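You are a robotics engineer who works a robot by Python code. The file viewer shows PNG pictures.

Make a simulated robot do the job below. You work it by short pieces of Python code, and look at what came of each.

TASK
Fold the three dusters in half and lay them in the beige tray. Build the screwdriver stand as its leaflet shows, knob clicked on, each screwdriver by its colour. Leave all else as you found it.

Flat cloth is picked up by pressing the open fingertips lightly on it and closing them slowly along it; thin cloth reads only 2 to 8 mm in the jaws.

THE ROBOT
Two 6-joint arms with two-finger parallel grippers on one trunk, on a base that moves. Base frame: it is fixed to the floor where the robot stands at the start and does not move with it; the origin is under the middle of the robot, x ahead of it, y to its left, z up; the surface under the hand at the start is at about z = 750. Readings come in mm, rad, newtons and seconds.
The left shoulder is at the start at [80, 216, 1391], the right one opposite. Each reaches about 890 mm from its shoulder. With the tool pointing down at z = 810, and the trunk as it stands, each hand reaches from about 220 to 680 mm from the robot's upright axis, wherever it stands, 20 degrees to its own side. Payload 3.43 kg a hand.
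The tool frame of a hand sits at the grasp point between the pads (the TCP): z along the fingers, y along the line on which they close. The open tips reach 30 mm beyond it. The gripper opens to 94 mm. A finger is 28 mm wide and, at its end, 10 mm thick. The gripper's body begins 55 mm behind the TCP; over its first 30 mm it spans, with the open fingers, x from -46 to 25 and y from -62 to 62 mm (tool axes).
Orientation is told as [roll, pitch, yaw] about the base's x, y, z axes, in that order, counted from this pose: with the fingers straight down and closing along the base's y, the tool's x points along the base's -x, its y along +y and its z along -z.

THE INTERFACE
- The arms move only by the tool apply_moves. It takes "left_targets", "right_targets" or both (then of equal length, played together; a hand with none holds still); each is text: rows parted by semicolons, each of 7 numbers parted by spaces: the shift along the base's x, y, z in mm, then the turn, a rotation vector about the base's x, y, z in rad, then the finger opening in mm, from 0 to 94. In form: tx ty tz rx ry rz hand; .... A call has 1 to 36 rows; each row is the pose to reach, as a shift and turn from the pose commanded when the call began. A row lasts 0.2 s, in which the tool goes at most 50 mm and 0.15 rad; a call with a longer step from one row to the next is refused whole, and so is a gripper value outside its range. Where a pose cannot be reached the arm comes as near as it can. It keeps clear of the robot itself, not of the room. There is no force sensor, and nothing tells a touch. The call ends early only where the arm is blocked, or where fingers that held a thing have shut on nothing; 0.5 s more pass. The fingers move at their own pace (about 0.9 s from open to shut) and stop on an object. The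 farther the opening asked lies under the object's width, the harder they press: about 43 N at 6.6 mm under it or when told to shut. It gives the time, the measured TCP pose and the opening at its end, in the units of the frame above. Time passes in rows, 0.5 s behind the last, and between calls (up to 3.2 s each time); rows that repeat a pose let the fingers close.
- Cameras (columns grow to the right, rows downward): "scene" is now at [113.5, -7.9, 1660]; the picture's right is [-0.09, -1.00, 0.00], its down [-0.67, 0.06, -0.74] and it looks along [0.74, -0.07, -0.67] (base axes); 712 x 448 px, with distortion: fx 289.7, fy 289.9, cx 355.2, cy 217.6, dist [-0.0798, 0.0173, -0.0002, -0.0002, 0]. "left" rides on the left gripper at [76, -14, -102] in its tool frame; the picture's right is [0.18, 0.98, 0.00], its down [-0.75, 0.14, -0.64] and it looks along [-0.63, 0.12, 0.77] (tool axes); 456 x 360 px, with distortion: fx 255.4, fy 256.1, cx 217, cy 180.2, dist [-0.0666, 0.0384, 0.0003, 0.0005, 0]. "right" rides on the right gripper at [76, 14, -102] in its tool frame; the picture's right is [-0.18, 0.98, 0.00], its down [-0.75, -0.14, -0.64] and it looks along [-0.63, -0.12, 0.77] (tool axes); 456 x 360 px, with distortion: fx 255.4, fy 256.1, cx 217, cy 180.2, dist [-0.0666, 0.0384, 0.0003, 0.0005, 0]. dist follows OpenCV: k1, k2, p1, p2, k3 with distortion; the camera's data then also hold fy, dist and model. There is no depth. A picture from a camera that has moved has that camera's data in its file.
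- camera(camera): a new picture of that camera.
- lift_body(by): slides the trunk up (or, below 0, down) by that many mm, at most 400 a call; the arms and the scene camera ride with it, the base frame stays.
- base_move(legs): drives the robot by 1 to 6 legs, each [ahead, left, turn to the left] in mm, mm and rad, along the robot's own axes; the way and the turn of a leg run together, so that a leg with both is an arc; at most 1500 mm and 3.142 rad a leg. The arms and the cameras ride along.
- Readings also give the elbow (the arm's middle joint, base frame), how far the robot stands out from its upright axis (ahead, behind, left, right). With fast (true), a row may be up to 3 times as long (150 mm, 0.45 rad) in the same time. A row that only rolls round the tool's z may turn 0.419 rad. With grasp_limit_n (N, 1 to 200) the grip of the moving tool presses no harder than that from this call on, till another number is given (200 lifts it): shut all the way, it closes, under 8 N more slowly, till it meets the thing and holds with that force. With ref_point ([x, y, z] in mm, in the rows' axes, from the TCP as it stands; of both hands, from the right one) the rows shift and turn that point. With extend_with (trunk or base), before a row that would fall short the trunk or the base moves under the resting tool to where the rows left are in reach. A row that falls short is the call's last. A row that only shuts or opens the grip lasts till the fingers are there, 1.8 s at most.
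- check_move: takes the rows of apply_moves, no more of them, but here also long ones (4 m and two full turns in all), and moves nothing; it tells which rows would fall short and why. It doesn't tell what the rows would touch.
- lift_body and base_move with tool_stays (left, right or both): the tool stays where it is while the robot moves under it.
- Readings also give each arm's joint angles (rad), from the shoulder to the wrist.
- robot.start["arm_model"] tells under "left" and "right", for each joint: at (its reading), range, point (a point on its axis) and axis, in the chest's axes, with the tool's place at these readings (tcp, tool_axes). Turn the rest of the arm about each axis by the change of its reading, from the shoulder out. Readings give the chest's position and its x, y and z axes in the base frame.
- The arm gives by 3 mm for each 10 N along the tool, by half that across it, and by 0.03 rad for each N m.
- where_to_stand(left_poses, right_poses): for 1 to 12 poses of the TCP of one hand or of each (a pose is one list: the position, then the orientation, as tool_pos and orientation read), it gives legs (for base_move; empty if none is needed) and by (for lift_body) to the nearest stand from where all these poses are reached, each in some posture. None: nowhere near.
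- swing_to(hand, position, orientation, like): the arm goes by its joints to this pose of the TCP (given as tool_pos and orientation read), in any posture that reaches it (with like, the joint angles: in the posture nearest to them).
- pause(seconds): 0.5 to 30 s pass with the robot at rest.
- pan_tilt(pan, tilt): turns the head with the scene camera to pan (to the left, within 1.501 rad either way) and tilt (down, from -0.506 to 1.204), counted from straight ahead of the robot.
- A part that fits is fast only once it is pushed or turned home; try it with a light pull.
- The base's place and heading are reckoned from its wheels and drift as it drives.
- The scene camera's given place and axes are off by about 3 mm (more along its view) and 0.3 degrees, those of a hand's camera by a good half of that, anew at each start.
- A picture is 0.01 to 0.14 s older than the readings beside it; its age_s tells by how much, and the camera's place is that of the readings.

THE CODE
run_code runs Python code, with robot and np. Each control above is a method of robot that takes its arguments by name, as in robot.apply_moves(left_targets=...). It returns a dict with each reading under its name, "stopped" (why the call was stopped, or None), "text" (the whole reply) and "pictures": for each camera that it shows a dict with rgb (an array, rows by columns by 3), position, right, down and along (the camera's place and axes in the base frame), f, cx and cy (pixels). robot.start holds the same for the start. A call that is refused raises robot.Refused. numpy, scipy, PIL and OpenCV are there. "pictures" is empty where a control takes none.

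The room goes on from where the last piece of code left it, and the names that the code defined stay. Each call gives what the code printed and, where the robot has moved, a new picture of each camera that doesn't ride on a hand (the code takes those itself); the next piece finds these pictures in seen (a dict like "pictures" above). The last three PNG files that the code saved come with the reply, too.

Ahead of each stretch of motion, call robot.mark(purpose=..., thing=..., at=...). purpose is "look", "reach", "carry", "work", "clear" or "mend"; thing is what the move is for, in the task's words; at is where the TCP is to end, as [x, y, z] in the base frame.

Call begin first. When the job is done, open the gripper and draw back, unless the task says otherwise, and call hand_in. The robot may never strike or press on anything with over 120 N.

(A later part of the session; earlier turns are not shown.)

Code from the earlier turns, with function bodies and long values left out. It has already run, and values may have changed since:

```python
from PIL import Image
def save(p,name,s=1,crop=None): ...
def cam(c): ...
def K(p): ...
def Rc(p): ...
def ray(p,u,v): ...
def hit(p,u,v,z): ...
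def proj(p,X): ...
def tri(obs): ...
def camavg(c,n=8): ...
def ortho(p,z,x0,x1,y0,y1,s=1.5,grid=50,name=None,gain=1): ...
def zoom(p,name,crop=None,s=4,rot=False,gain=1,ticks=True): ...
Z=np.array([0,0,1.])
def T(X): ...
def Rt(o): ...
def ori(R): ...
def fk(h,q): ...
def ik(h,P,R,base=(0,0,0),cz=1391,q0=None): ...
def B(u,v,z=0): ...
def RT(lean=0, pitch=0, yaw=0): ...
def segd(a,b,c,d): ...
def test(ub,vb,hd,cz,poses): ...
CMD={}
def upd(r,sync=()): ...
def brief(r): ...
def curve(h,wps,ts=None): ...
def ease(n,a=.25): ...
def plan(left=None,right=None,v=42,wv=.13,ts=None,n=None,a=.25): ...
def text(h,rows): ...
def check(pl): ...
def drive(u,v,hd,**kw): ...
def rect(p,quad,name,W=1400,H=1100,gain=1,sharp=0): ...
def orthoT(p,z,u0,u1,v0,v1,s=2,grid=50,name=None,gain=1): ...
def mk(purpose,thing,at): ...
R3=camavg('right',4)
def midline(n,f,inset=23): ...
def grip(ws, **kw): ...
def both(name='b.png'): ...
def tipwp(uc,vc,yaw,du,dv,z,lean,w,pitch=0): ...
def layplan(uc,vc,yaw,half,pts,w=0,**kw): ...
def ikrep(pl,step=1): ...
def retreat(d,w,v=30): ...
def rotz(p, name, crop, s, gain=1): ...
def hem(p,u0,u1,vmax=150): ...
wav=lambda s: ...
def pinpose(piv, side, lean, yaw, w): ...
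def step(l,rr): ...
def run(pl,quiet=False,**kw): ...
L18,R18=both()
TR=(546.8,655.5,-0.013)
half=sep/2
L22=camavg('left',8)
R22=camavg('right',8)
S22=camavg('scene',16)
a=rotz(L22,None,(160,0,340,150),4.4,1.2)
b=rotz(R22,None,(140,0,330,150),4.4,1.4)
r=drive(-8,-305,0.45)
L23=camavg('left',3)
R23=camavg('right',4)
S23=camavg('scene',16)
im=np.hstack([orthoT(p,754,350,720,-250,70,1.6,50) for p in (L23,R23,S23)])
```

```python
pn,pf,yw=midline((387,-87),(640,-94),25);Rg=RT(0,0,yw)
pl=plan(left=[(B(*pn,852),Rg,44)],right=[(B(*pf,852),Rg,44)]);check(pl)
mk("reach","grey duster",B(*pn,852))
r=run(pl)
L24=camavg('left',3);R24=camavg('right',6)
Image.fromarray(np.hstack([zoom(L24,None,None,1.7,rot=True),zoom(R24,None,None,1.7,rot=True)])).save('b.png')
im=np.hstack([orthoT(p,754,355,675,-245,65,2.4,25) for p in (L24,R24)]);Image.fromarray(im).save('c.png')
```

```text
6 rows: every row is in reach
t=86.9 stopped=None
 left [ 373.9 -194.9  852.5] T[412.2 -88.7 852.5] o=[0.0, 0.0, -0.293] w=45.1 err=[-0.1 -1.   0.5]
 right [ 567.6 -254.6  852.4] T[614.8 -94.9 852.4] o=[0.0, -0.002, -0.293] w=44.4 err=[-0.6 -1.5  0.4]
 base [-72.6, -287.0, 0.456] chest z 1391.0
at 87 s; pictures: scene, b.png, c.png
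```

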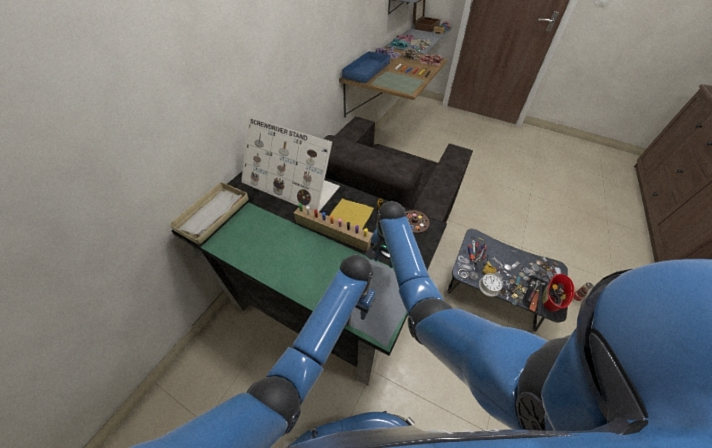

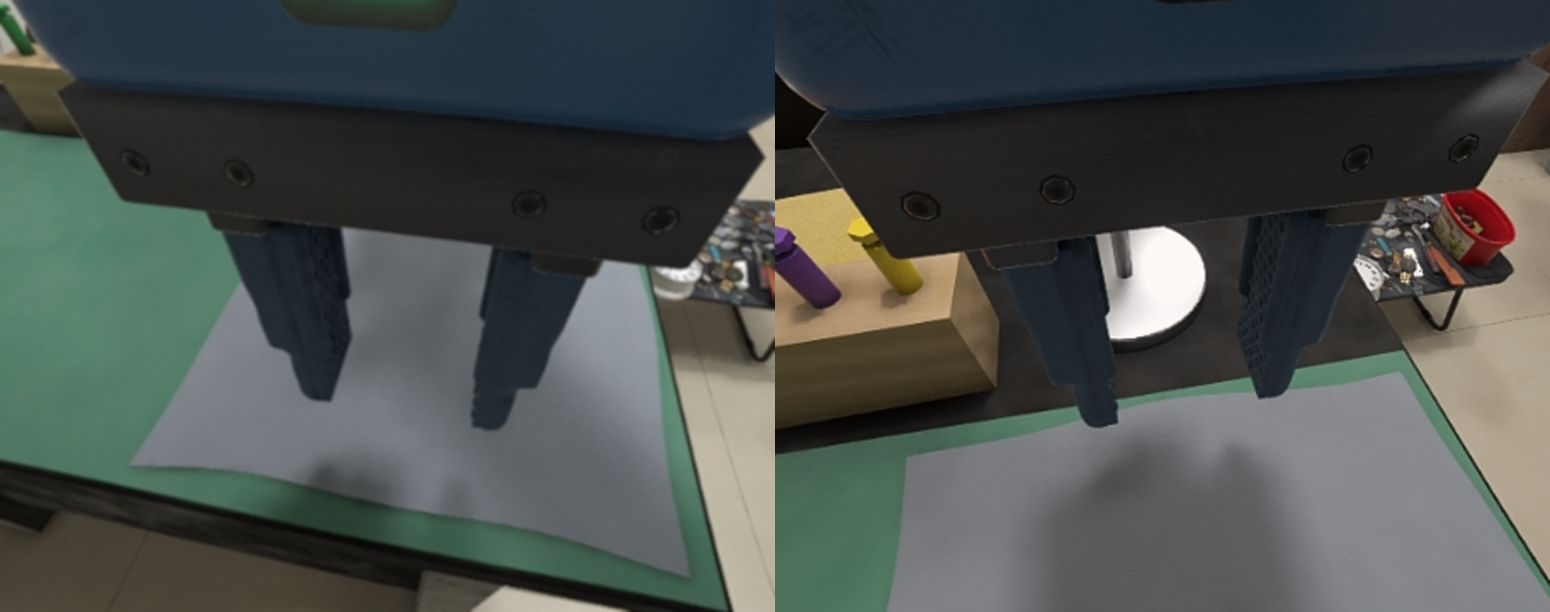

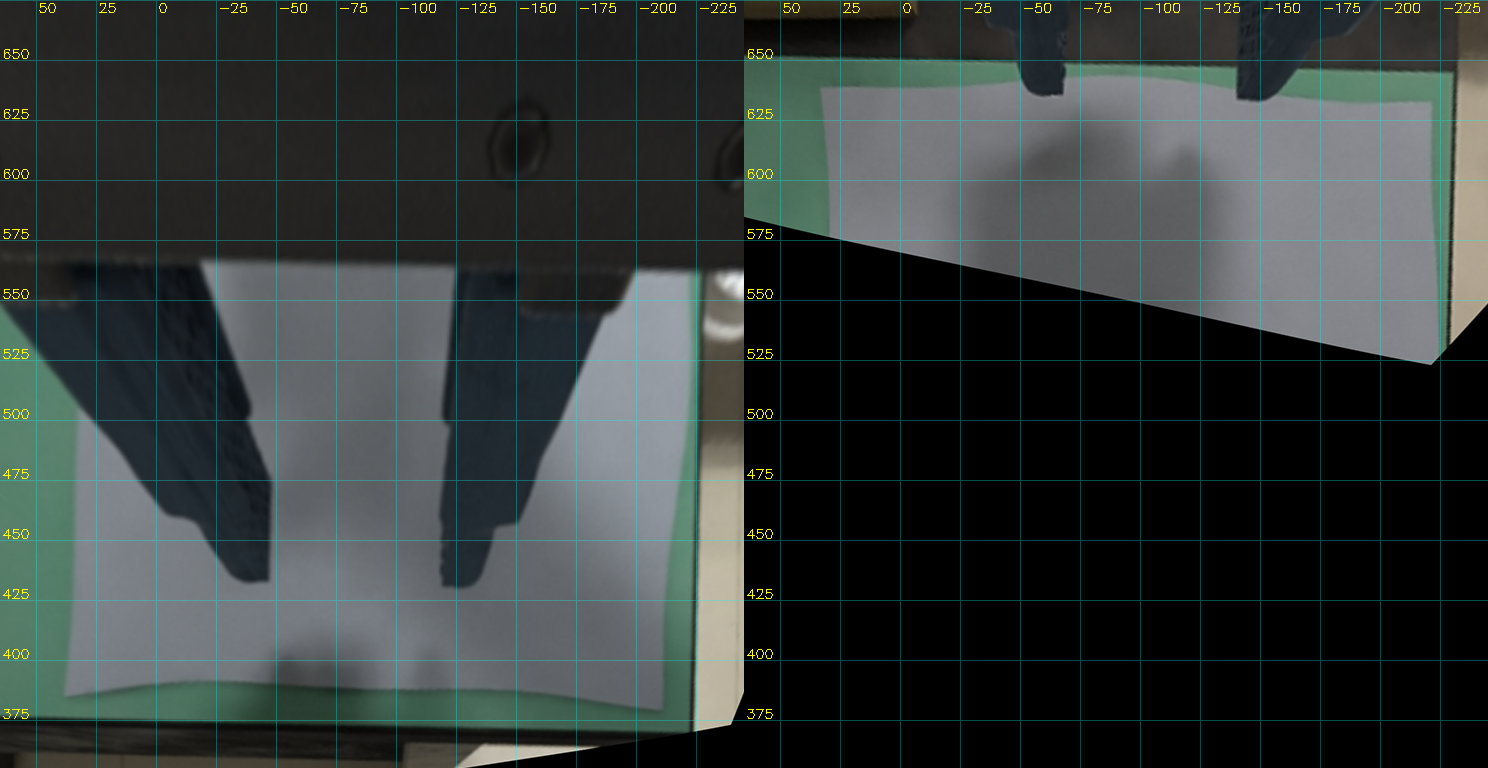

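```python
pn,pf,yw=midline((389,-84.5),(643,-91.5),23.5);Rg=RT(0,0,yw)
mk("reach","grey duster",B(*pn,782))
pl=plan(left=[(B(*pn,797),Rg,44),(B(*pn,782.2),Rg,44)],right=[(B(*pf,797),Rg,44),(B(*pf,782.8),Rg,44)],ts=[0,.55,1],n=6)
r=run(pl)
e=[r[h+'_tool_pos'][2]-CMD[h][0][2] for h in('left','right')]
def slowclose(wl):
    return run({h:[(CMD[h][0]+Z*0.06*((i%2)-.5)*(i<len(wl)-1),CMD[h][1],float(w)) for i,w in enumerate(wl)] for h in('left','right')})
L25=cam('left');R25=cam('right')
if min(e)>0.7:
    r=slowclose([40.5,37,33.5,30,26.5,23])
L26,R26=both()
im=np.vstack([np.hstack([orthoT(p,754,355,495,-240,60,2.5,25),orthoT(q,754,535,675,-245,55,2.5,25)]) for p,q in ((L25,R25),(L26,R26))]);Image.fromarray(im).save('c.png')
```

```text
t=88.9 stopped=None
 left [ 375.1 -192.9  783.6] T[412.8 -86.5 783.6] o=[0.0, 0.0, -0.293] w=42.9 err=[-0.  -1.4  1.4]
 right [ 572.4 -253.   784.3] T[619.  -92.1 784.3] o=[0.002, -0.003, -0.293] w=44.4 err=[-0.8 -1.   1.5]
 base [-72.7, -287.0, 0.456] chest z 1391.0
t=91.7 stopped=None
 left [ 374.9 -193.2  783.6] T[412.7 -86.8 783.6] o=[0.0, -0.004, -0.293] w=22.2 err=[-0.2 -1.7  1.4]
 right [ 572.8 -252.9  784.3] T[619.4 -91.8 784.3] o=[0.002, -0.003, -0.291] w=21.8 err=[-0.4 -0.9  1.5]
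 base [-72.7, -287.0, 0.456] chest z 1391.0
at 92 s; pictures: scene, b.png, c.png
```

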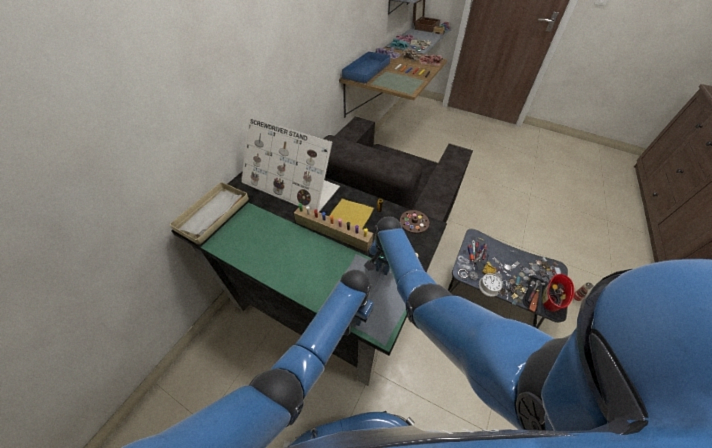

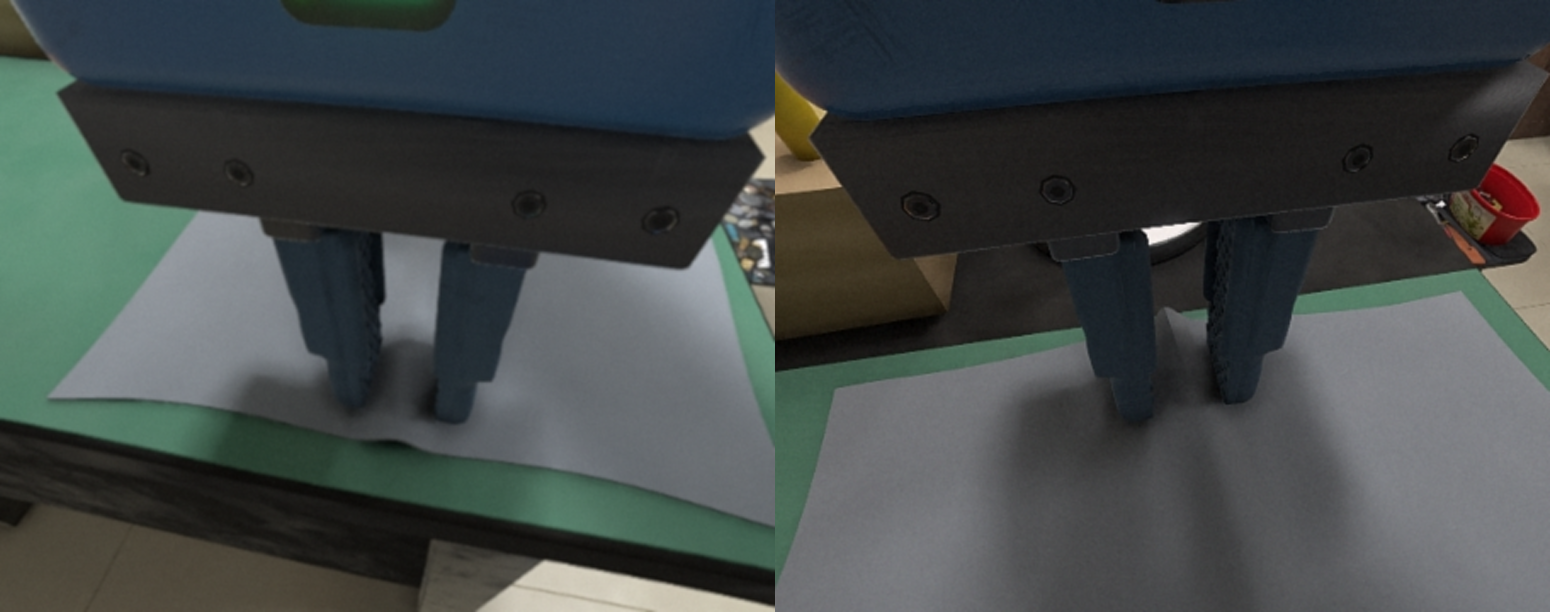

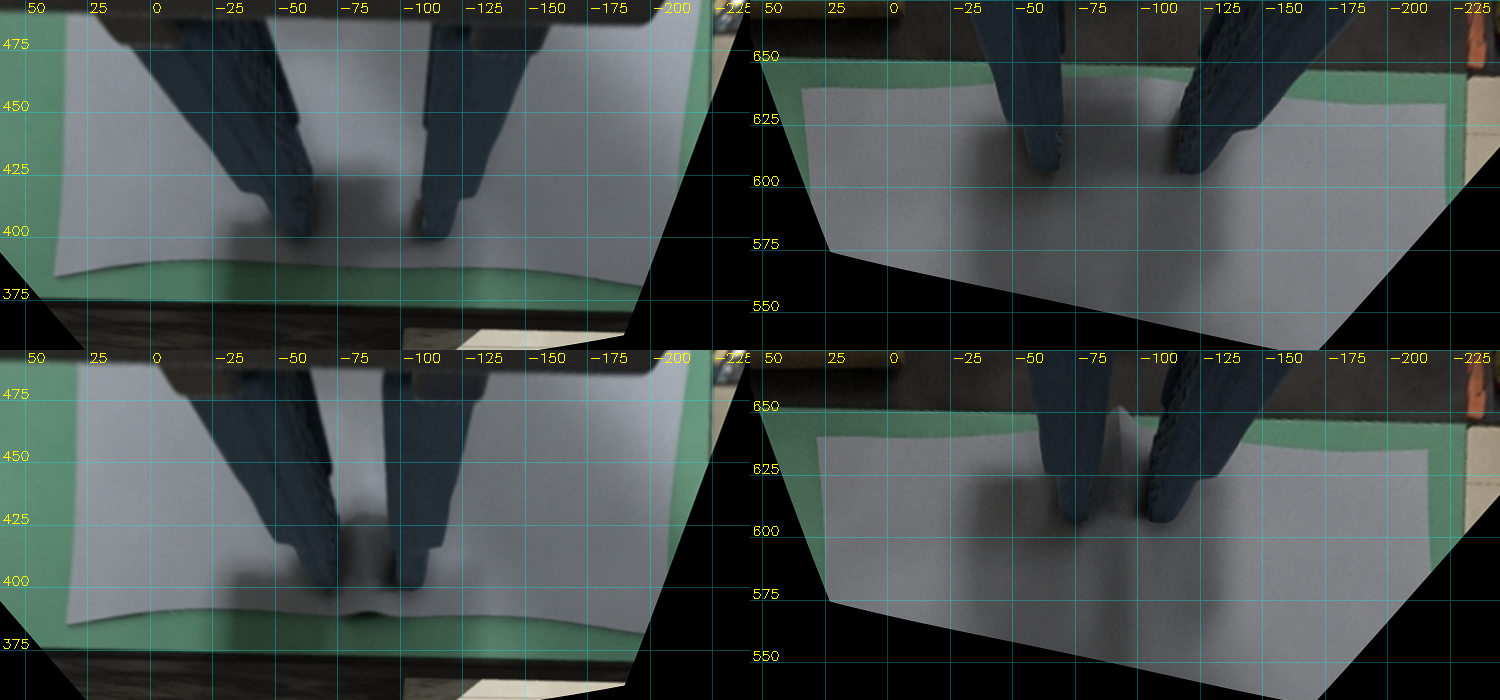

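```python
r=slowclose([19,15.5,12,8.5,4,0,0,0])
L27,R27=both()
im=np.hstack([orthoT(L27,754,355,495,-240,60,2.5,25),orthoT(R27,754,535,675,-245,55,2.5,25)]);Image.fromarray(im).save('c.png')
a=rotz(R27,None,(140,40,290,200),5,2.0);b=rotz(L27,None,(140,40,290,200),5,2.0)
Image.fromarray(np.hstack([b,a])).save('a.png')
```

```text
t=95.3 stopped=None
 left [ 375.3 -193.2  783.5] T[413.1 -86.7 783.5] o=[-0.002, 0.003, -0.293] w=2.2 err=[ 0.2 -1.7  1.3]
 right [ 573.  -252.8  784.4] T[619.5 -91.7 784.4] o=[0.005, 0.004, -0.292] w=2.2 err=[-0.2 -0.8  1.6]
 base [-72.6, -287.0, 0.456] chest z 1391.0
at 95 s; pictures: scene, b.png, c.png, a.png
```

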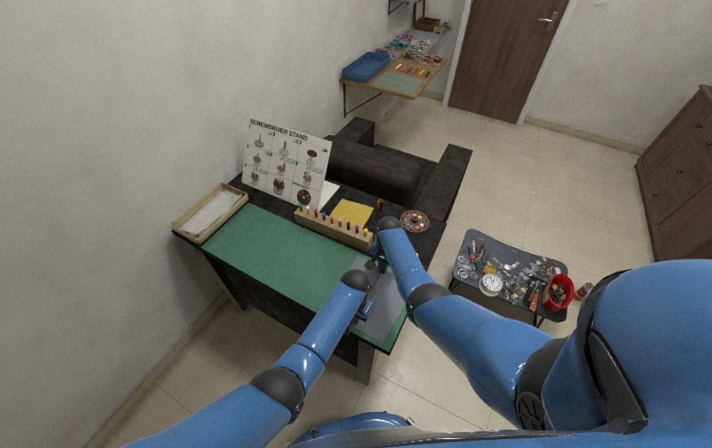

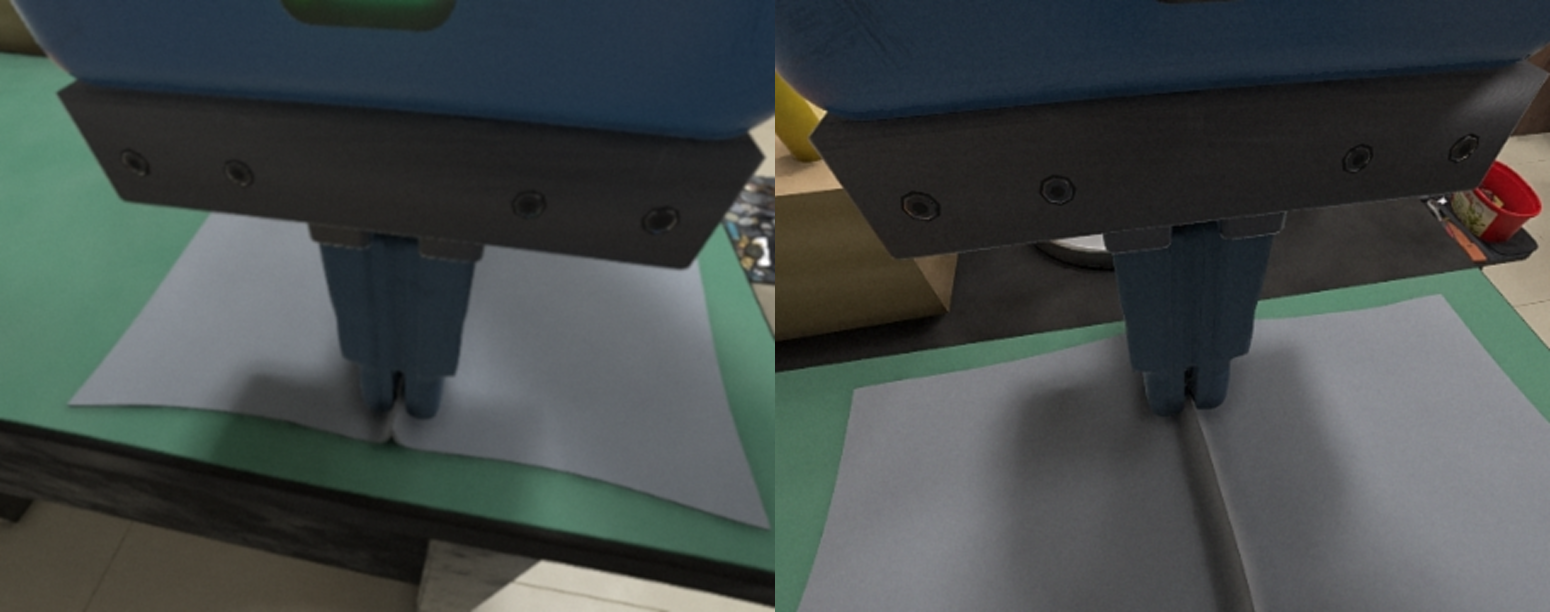

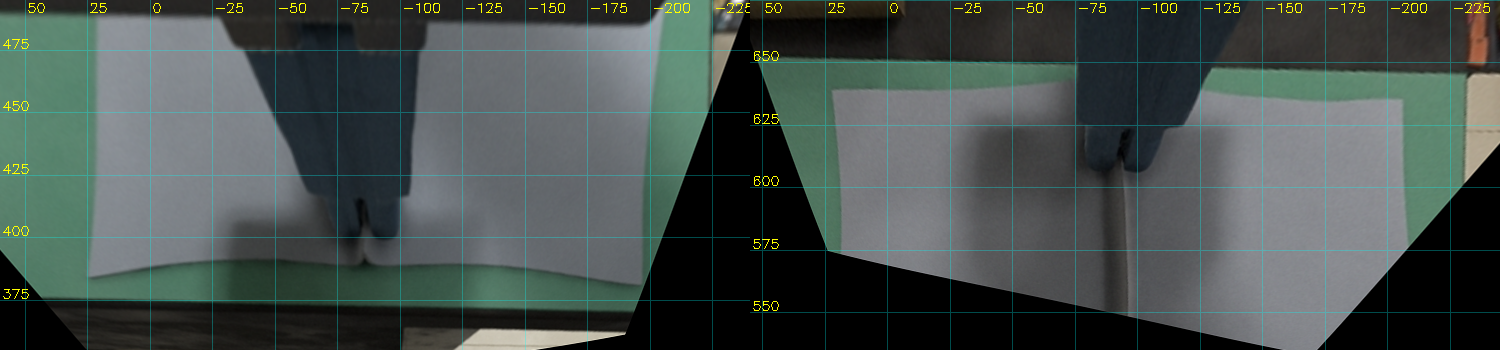

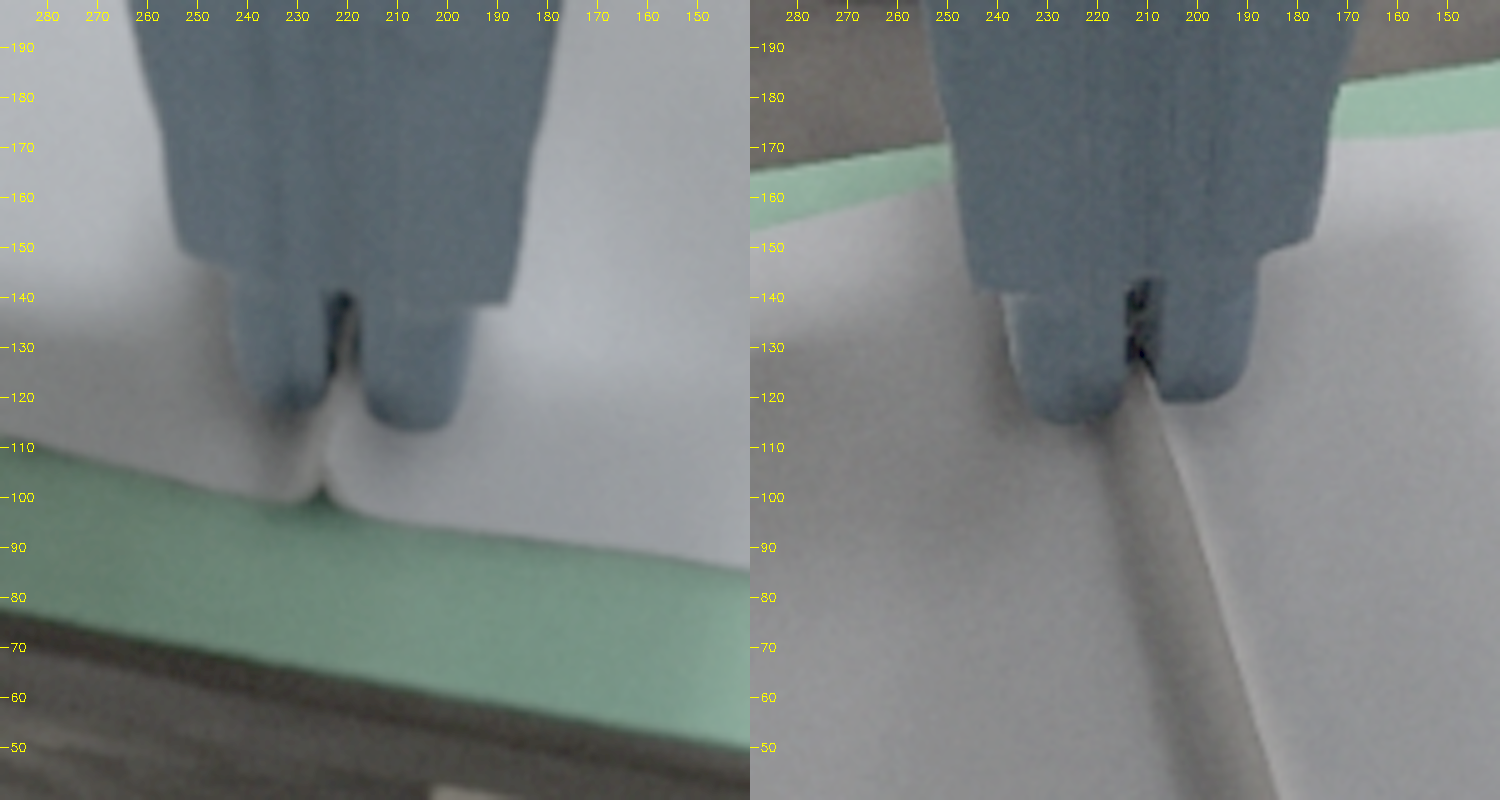

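```python
sep=np.linalg.norm(CMD['left'][0]-CMD['right'][0]);print(sep)
Rg2=RT(0,0,-0.013)
pl=plan(left=[(CMD['left'][0]+Z*70,None,0),(B(519-sep/2,-80,948),Rg2,0)],right=[(CMD['right'][0]+Z*70,None,0),(B(519+sep/2,-82.7,948),Rg2,0)],v=26)
c=check(pl)
if 'every row' in c['text']:
    mk("work","grey duster",pl['left'][-1][0])
    r=run(pl)
    L28=cam('left');R28=camavg('right',6)
    Image.fromarray(np.hstack([zoom(L28,None,None,1.7,rot=True),zoom(R28,None,None,1.7,rot=True)])).save('b.png')
```

```text
207.09730754357784
9 rows: every row is in reach
t=97.7 stopped=None
 left [ 379.2 -188.4  948.2] T[415.6 -81.  948.2] o=[-0.004, 0.0, -0.285] w=2.2 err=[-0.1 -1.   0.2]
 right [ 578.  -246.1  948.3] T[622.6 -83.9 948.3] o=[0.005, 0.003, -0.283] w=2.2 err=[-0.3 -1.2  0.3]
 base [-72.6, -287.0, 0.456] chest z 1391.0
at 99 s; pictures: scene, b.png
```

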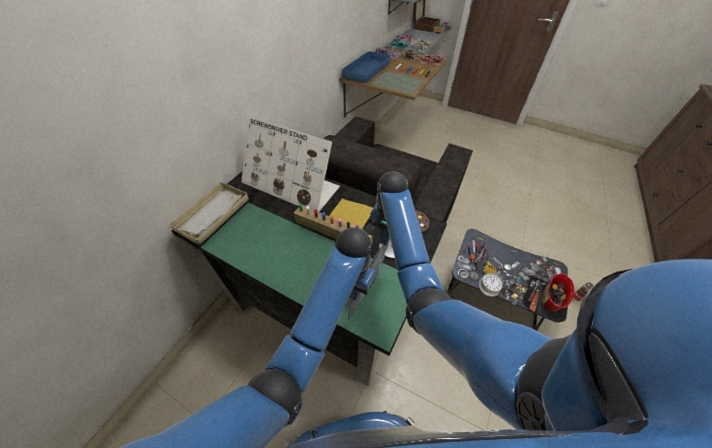

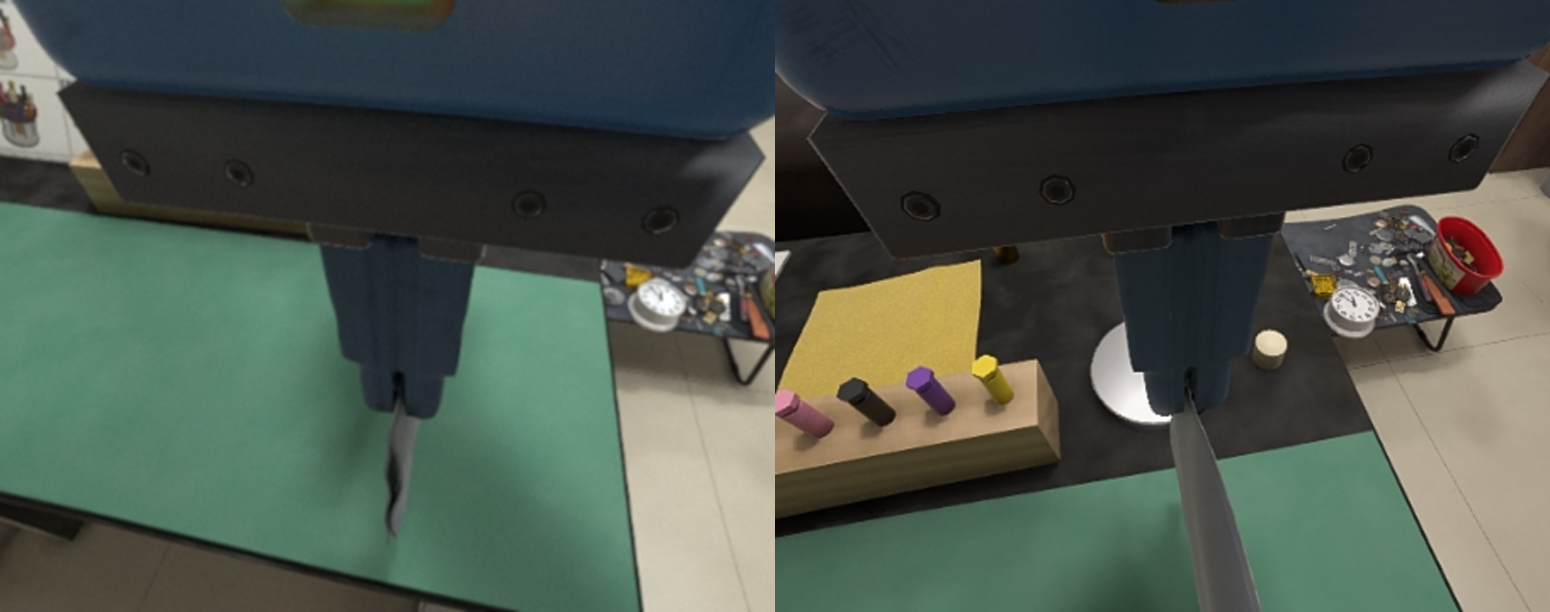

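```python
mk("carry","grey duster",B(412,568,948))
r=drive(3,358,0.455);print(r.get('cut short'))
L29=camavg('left',3);R29=camavg('right',3)
Image.fromarray(np.hstack([zoom(L29,None,None,1.7,rot=True),zoom(R29,None,None,1.7,rot=True)])).save('b.png')
im=np.hstack([orthoT(p,786,360,720,550,800,2.0,25) for p in (L29,R29)]+[orthoT(R29,760,360,720,550,800,2.0,25)]);Image.fromarray(im).save('c.png')
```

```text
t=103.6 stopped=None
 left [554.9 442.1 948.1] T[417.7 573.5 948.1] o=[-0.002, 0.0, -0.286] w=2.2 err=[0. 0. 0.]
 right [753.6 383.8 948.3] T[624.8 570.  948.3] o=[0.002, 0.002, -0.286] w=2.2 err=[0. 0. 0.]
 base [98.7, 342.6, 0.455] chest z 1391.0 [  4.3 356.5   0. ]
None
at 105 s; pictures: scene, b.png, c.png
```

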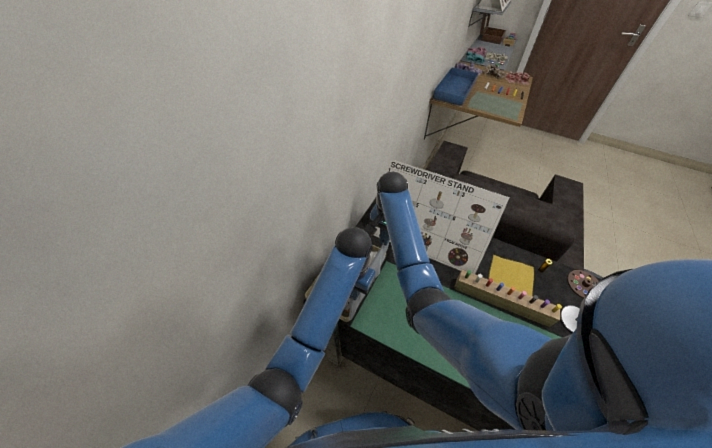

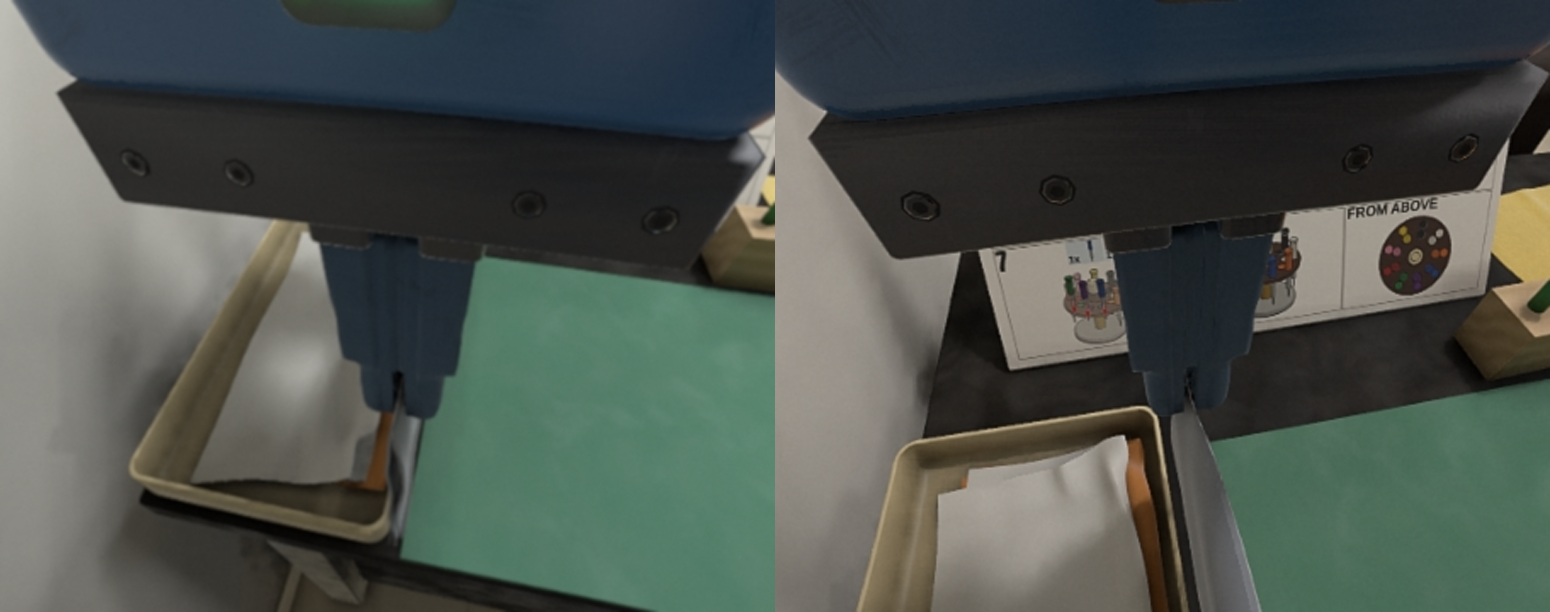

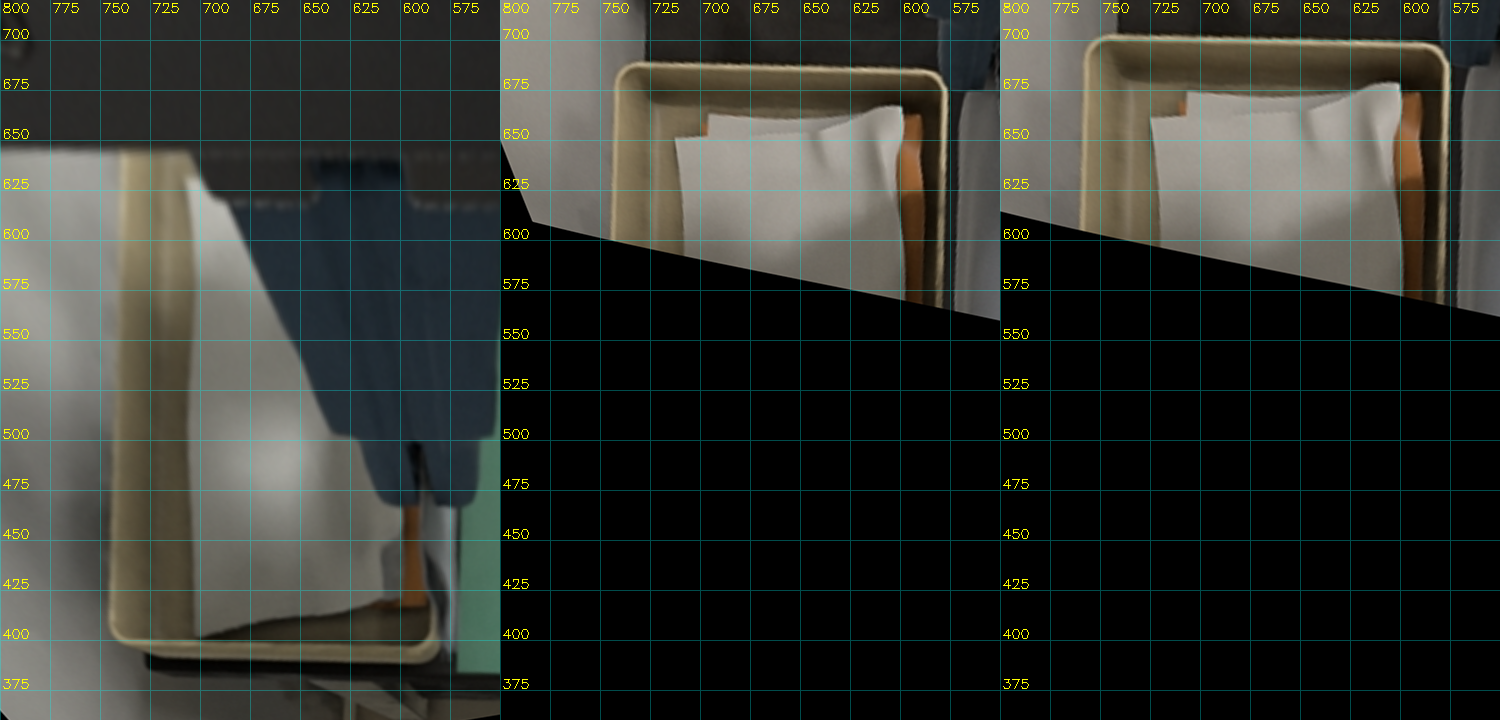

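```python
TR=(545.5,661.5,-0.015);half=sep/2
pin=[(25,918,.2),(58,902,.32),(61,874,.35)]
play=[(51,856,.36),(26,835,.4),(-6,809,.45),(-45,786,.5)]
c=check(layplan(*TR,half,pin+play,v=30))
assert 'every row' in c['text']
mk("carry","grey duster",B(442,604,812))
r=run(layplan(*TR,half,pin,v=34),quiet=True)
L30=cam('left')
r=run(layplan(*TR,half,play,v=20))
L31,R31=both()
im=np.hstack([orthoT(p,762,360,720,550,800,2.0,25) for p in (L30,L31,R31)]);Image.fromarray(im).save('c.png')
```

```text
15 rows: every row is in reach
t=111.6 stopped=None
 left [586.2 465.3 812.5] T[441.7 604.2 812.5] o=[0.501, 0.005, -0.283] w=2.2 err=[-0.1  0.5  0.2]
 right [785.1 407.5 812.8] T[648.8 601.2 812.8] o=[0.494, 0.005, -0.279] w=2.2 err=[-0.   0.7  0.5]
 base [98.8, 343.0, 0.455] chest z 1390.9
at 112 s; pictures: scene, b.png, c.png
```

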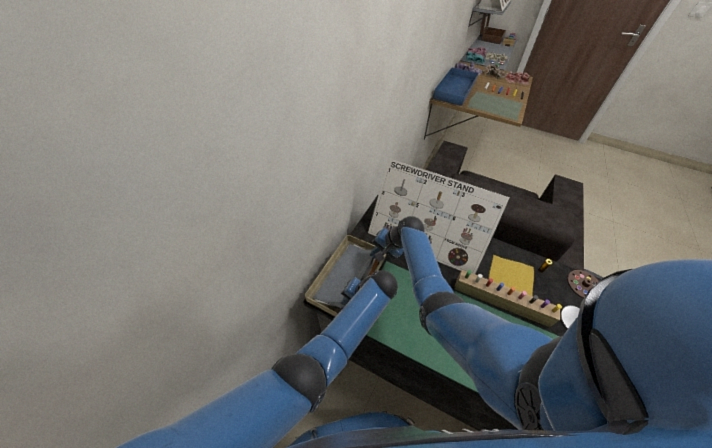

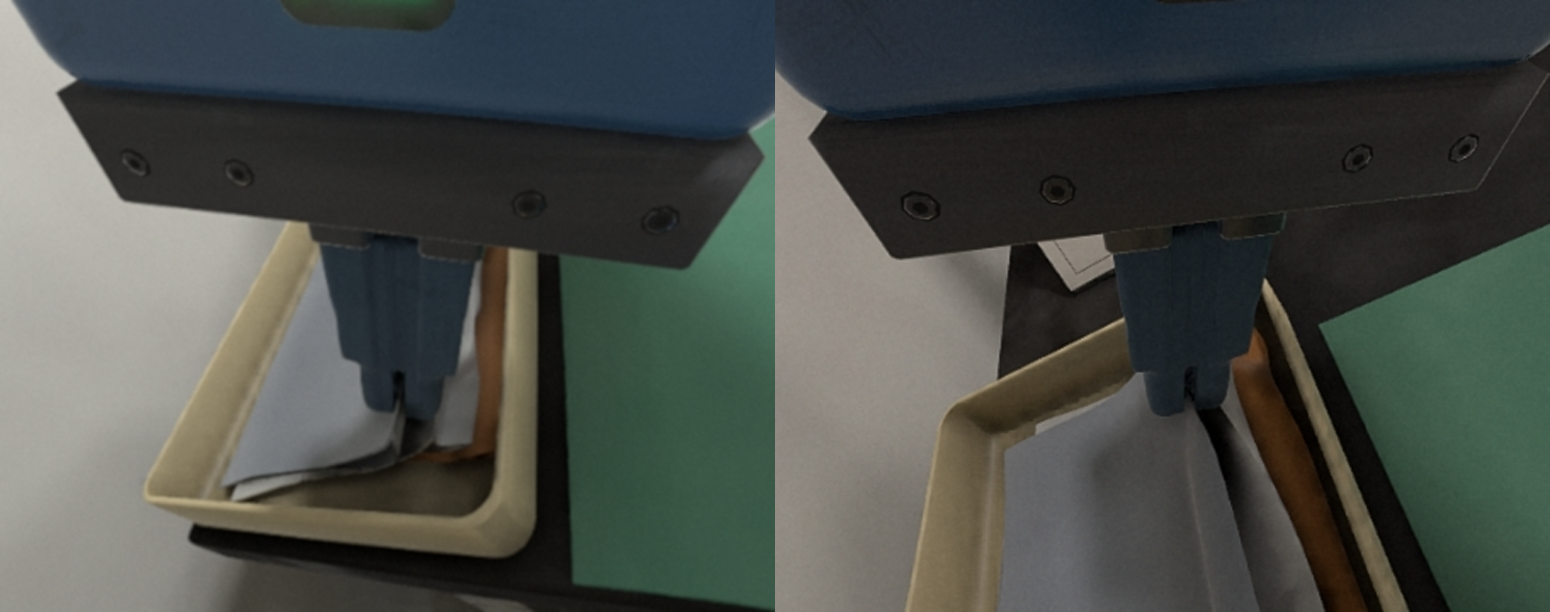

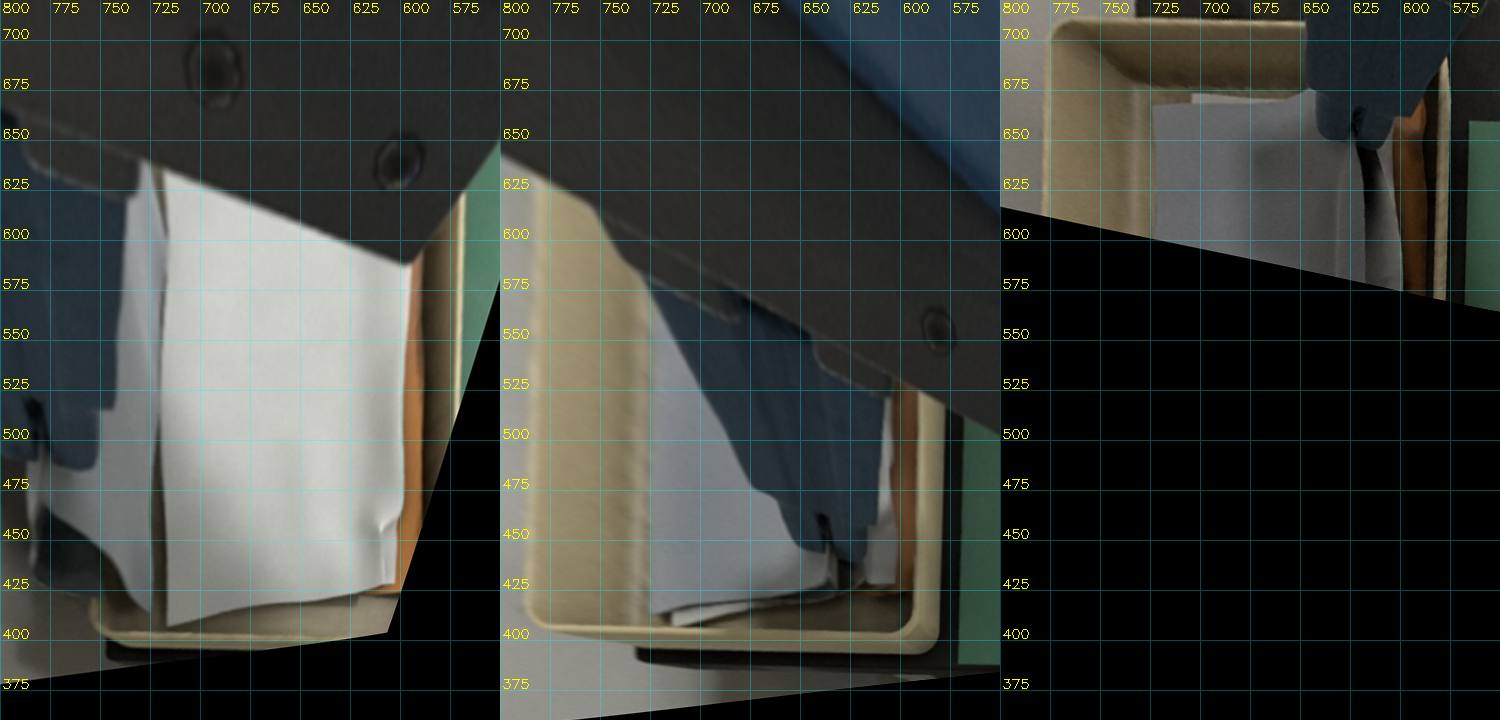

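```python
mk("clear","grey duster",B(442,555,900))
r=grip({'left':[14],'right':[14]},quiet=True)
r=run(retreat(100,14))
L32,R32=both();S32=camavg('scene',25)
im=np.hstack([orthoT(p,764,360,720,550,800,2.0,25) for p in (L32,R32,S32)]);Image.fromarray(im).save('c.png')
zoom(S32,'a.png',(295,150,525,330),6.5,gain=1.2)
```

```text
t=114.4 stopped=None
 left [573.5 419.  900. ] T[441.8 556.2 900. ] o=[0.501, 0.007, -0.285] w=14.1 err=[-0.1  0.5 -0.1]
 right [771.9 361.7 900.3] T[648.3 553.5 900.3] o=[0.501, 0.011, -0.279] w=14.1 err=[-0.5  1.1  0.2]
 base [98.8, 343.0, 0.455] chest z 1391.0
at 114 s; pictures: scene, b.png, c.png, a.png
```

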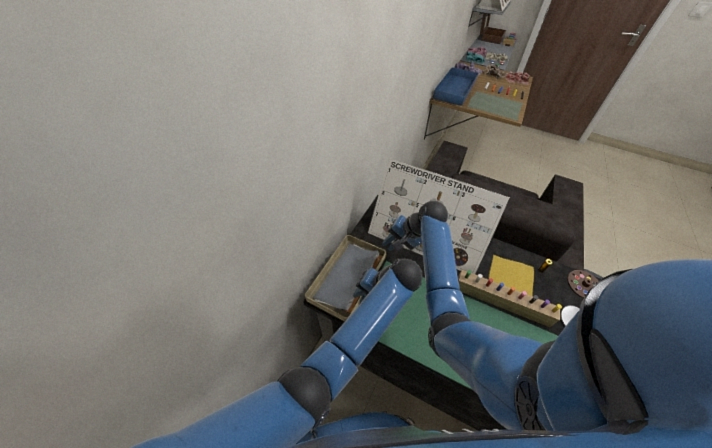

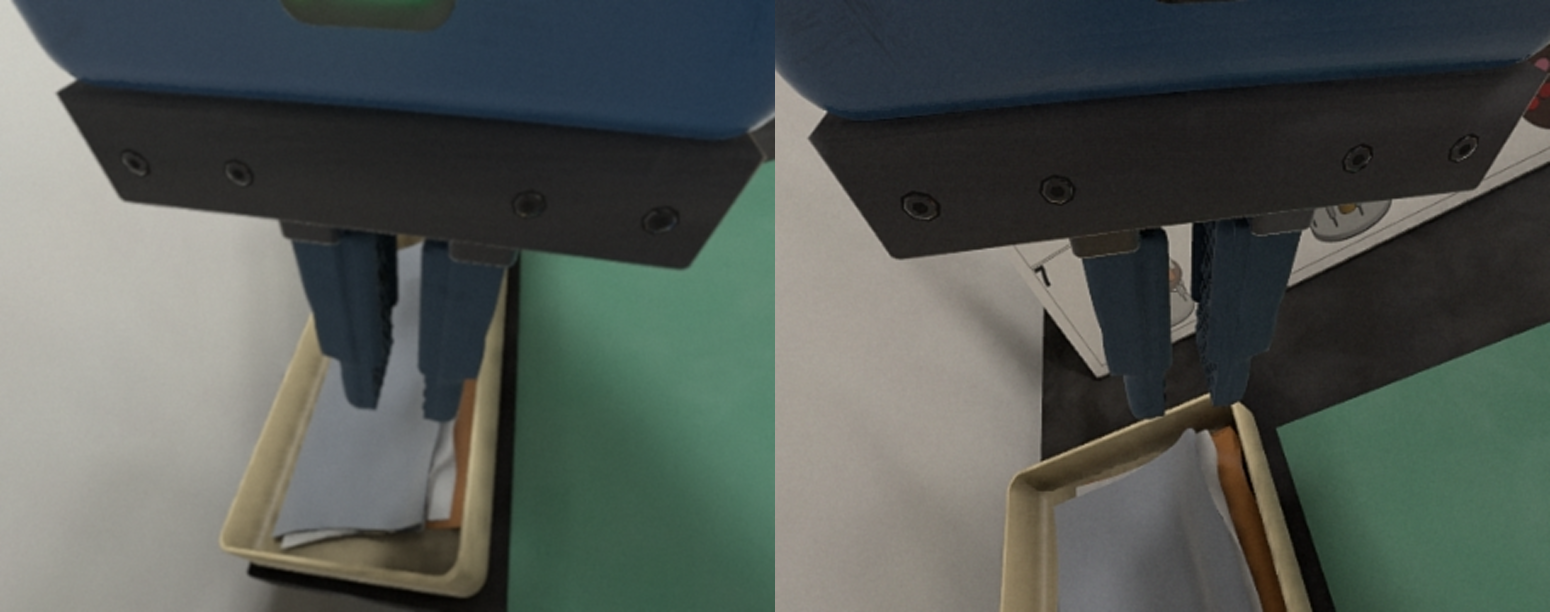

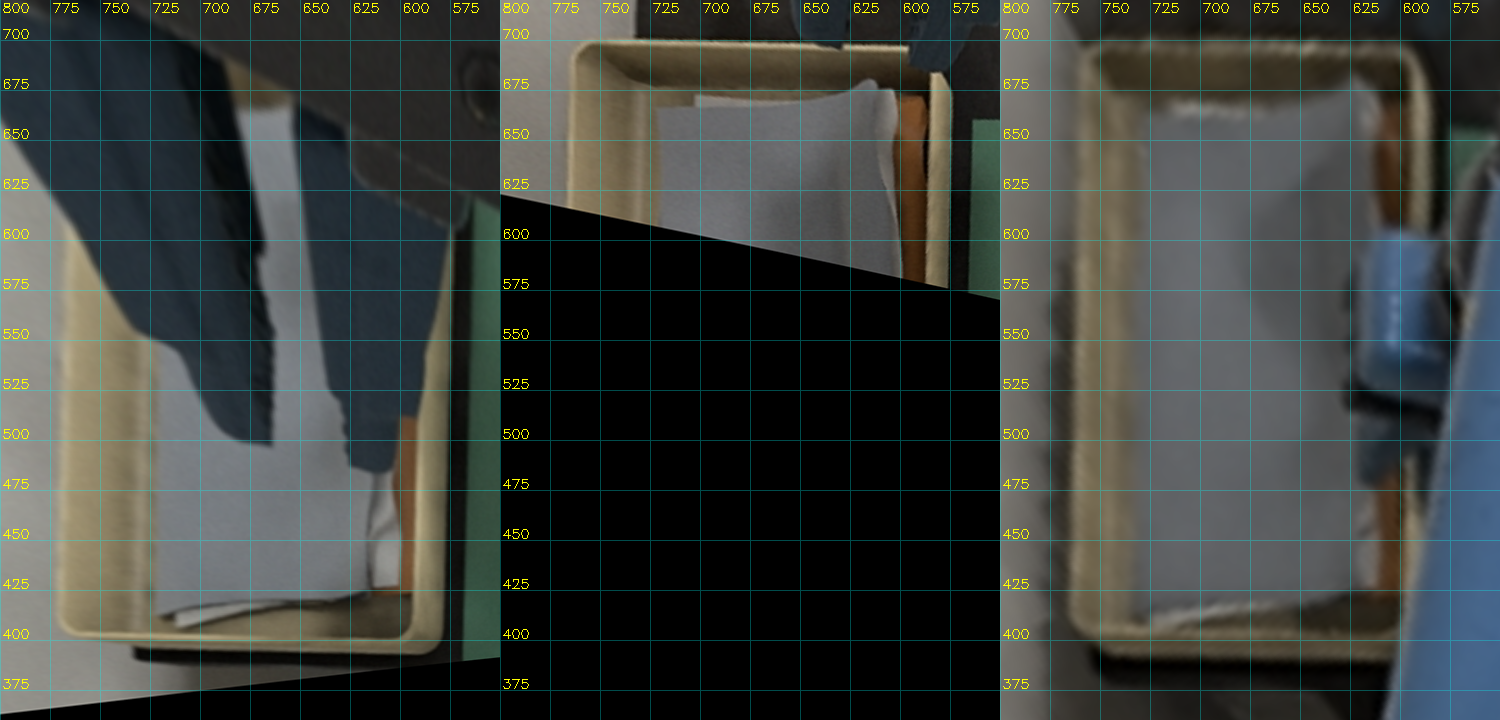

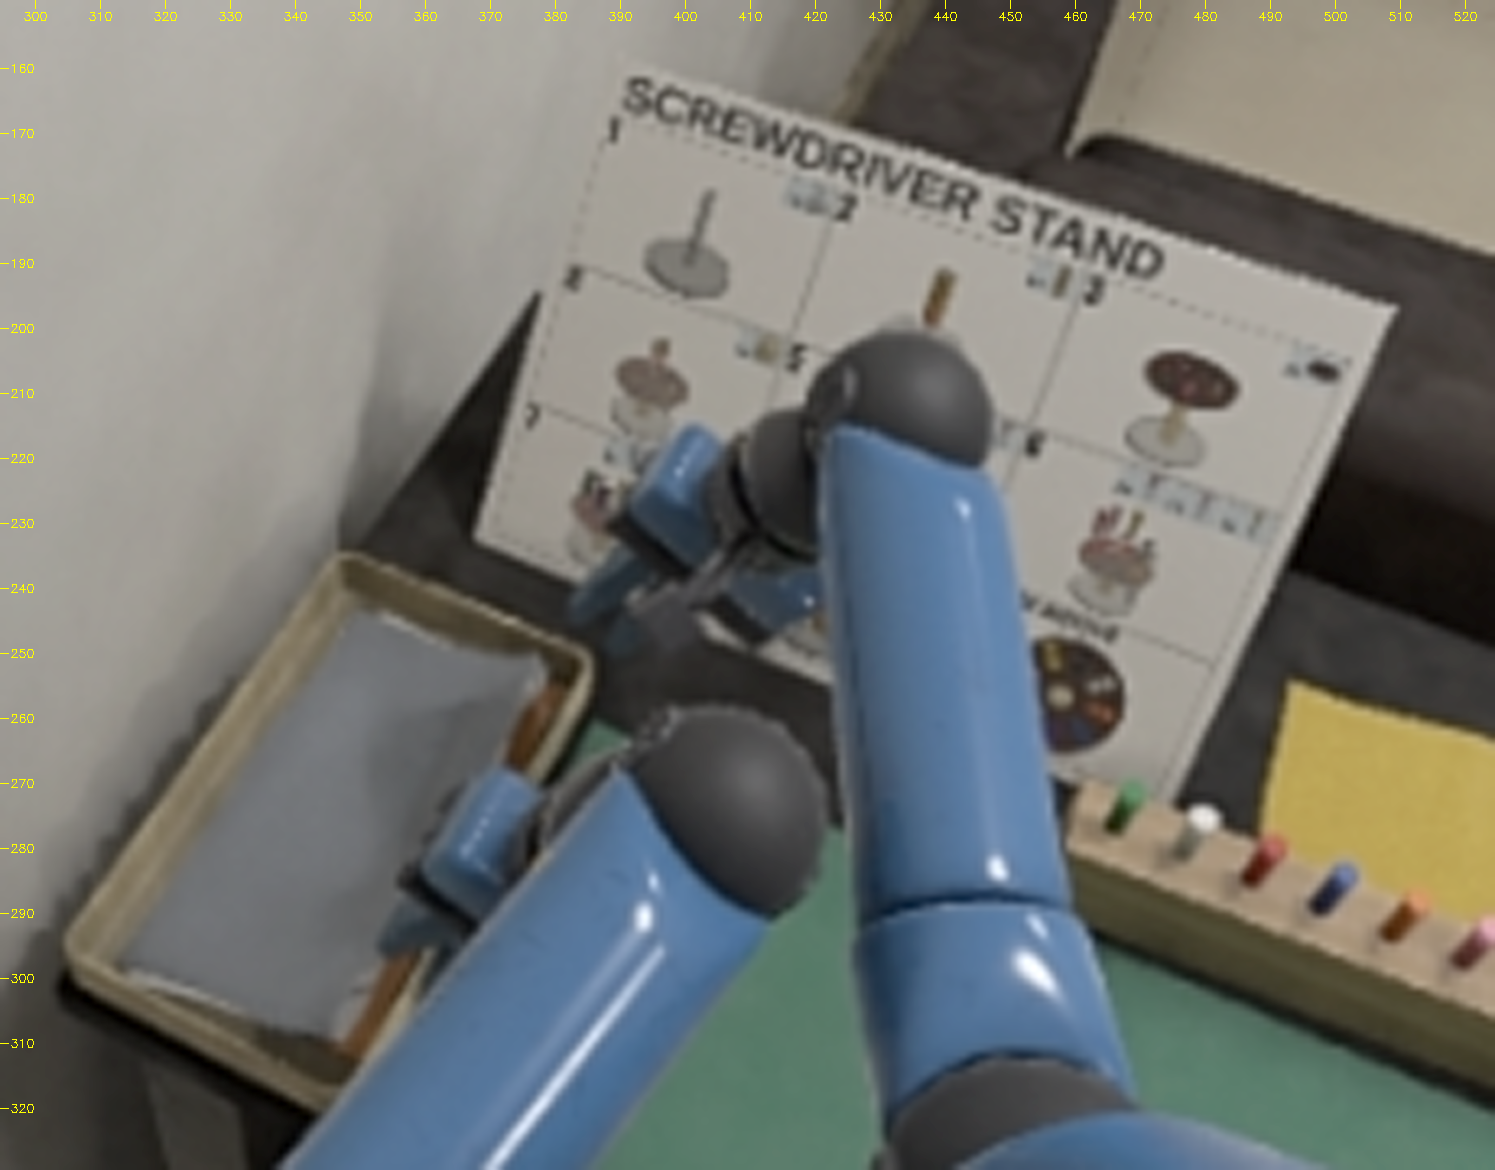

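```python
L32=camavg('left',8);R32=camavg('right',8)
a=rotz(L32,None,(160,0,340,150),4.4,1.3);b=rotz(R32,None,(140,0,330,150),4.4,1.5)
Image.fromarray(np.hstack([a,b])).save('a.png')
rotz(R3,'b.png',(0,130,200,330),5,1.4)
rotz(R18,'c.png',(230,100,456,230),6.5,1.3)
```

```text
at 114 s; pictures: a.png, b.png, c.png
```

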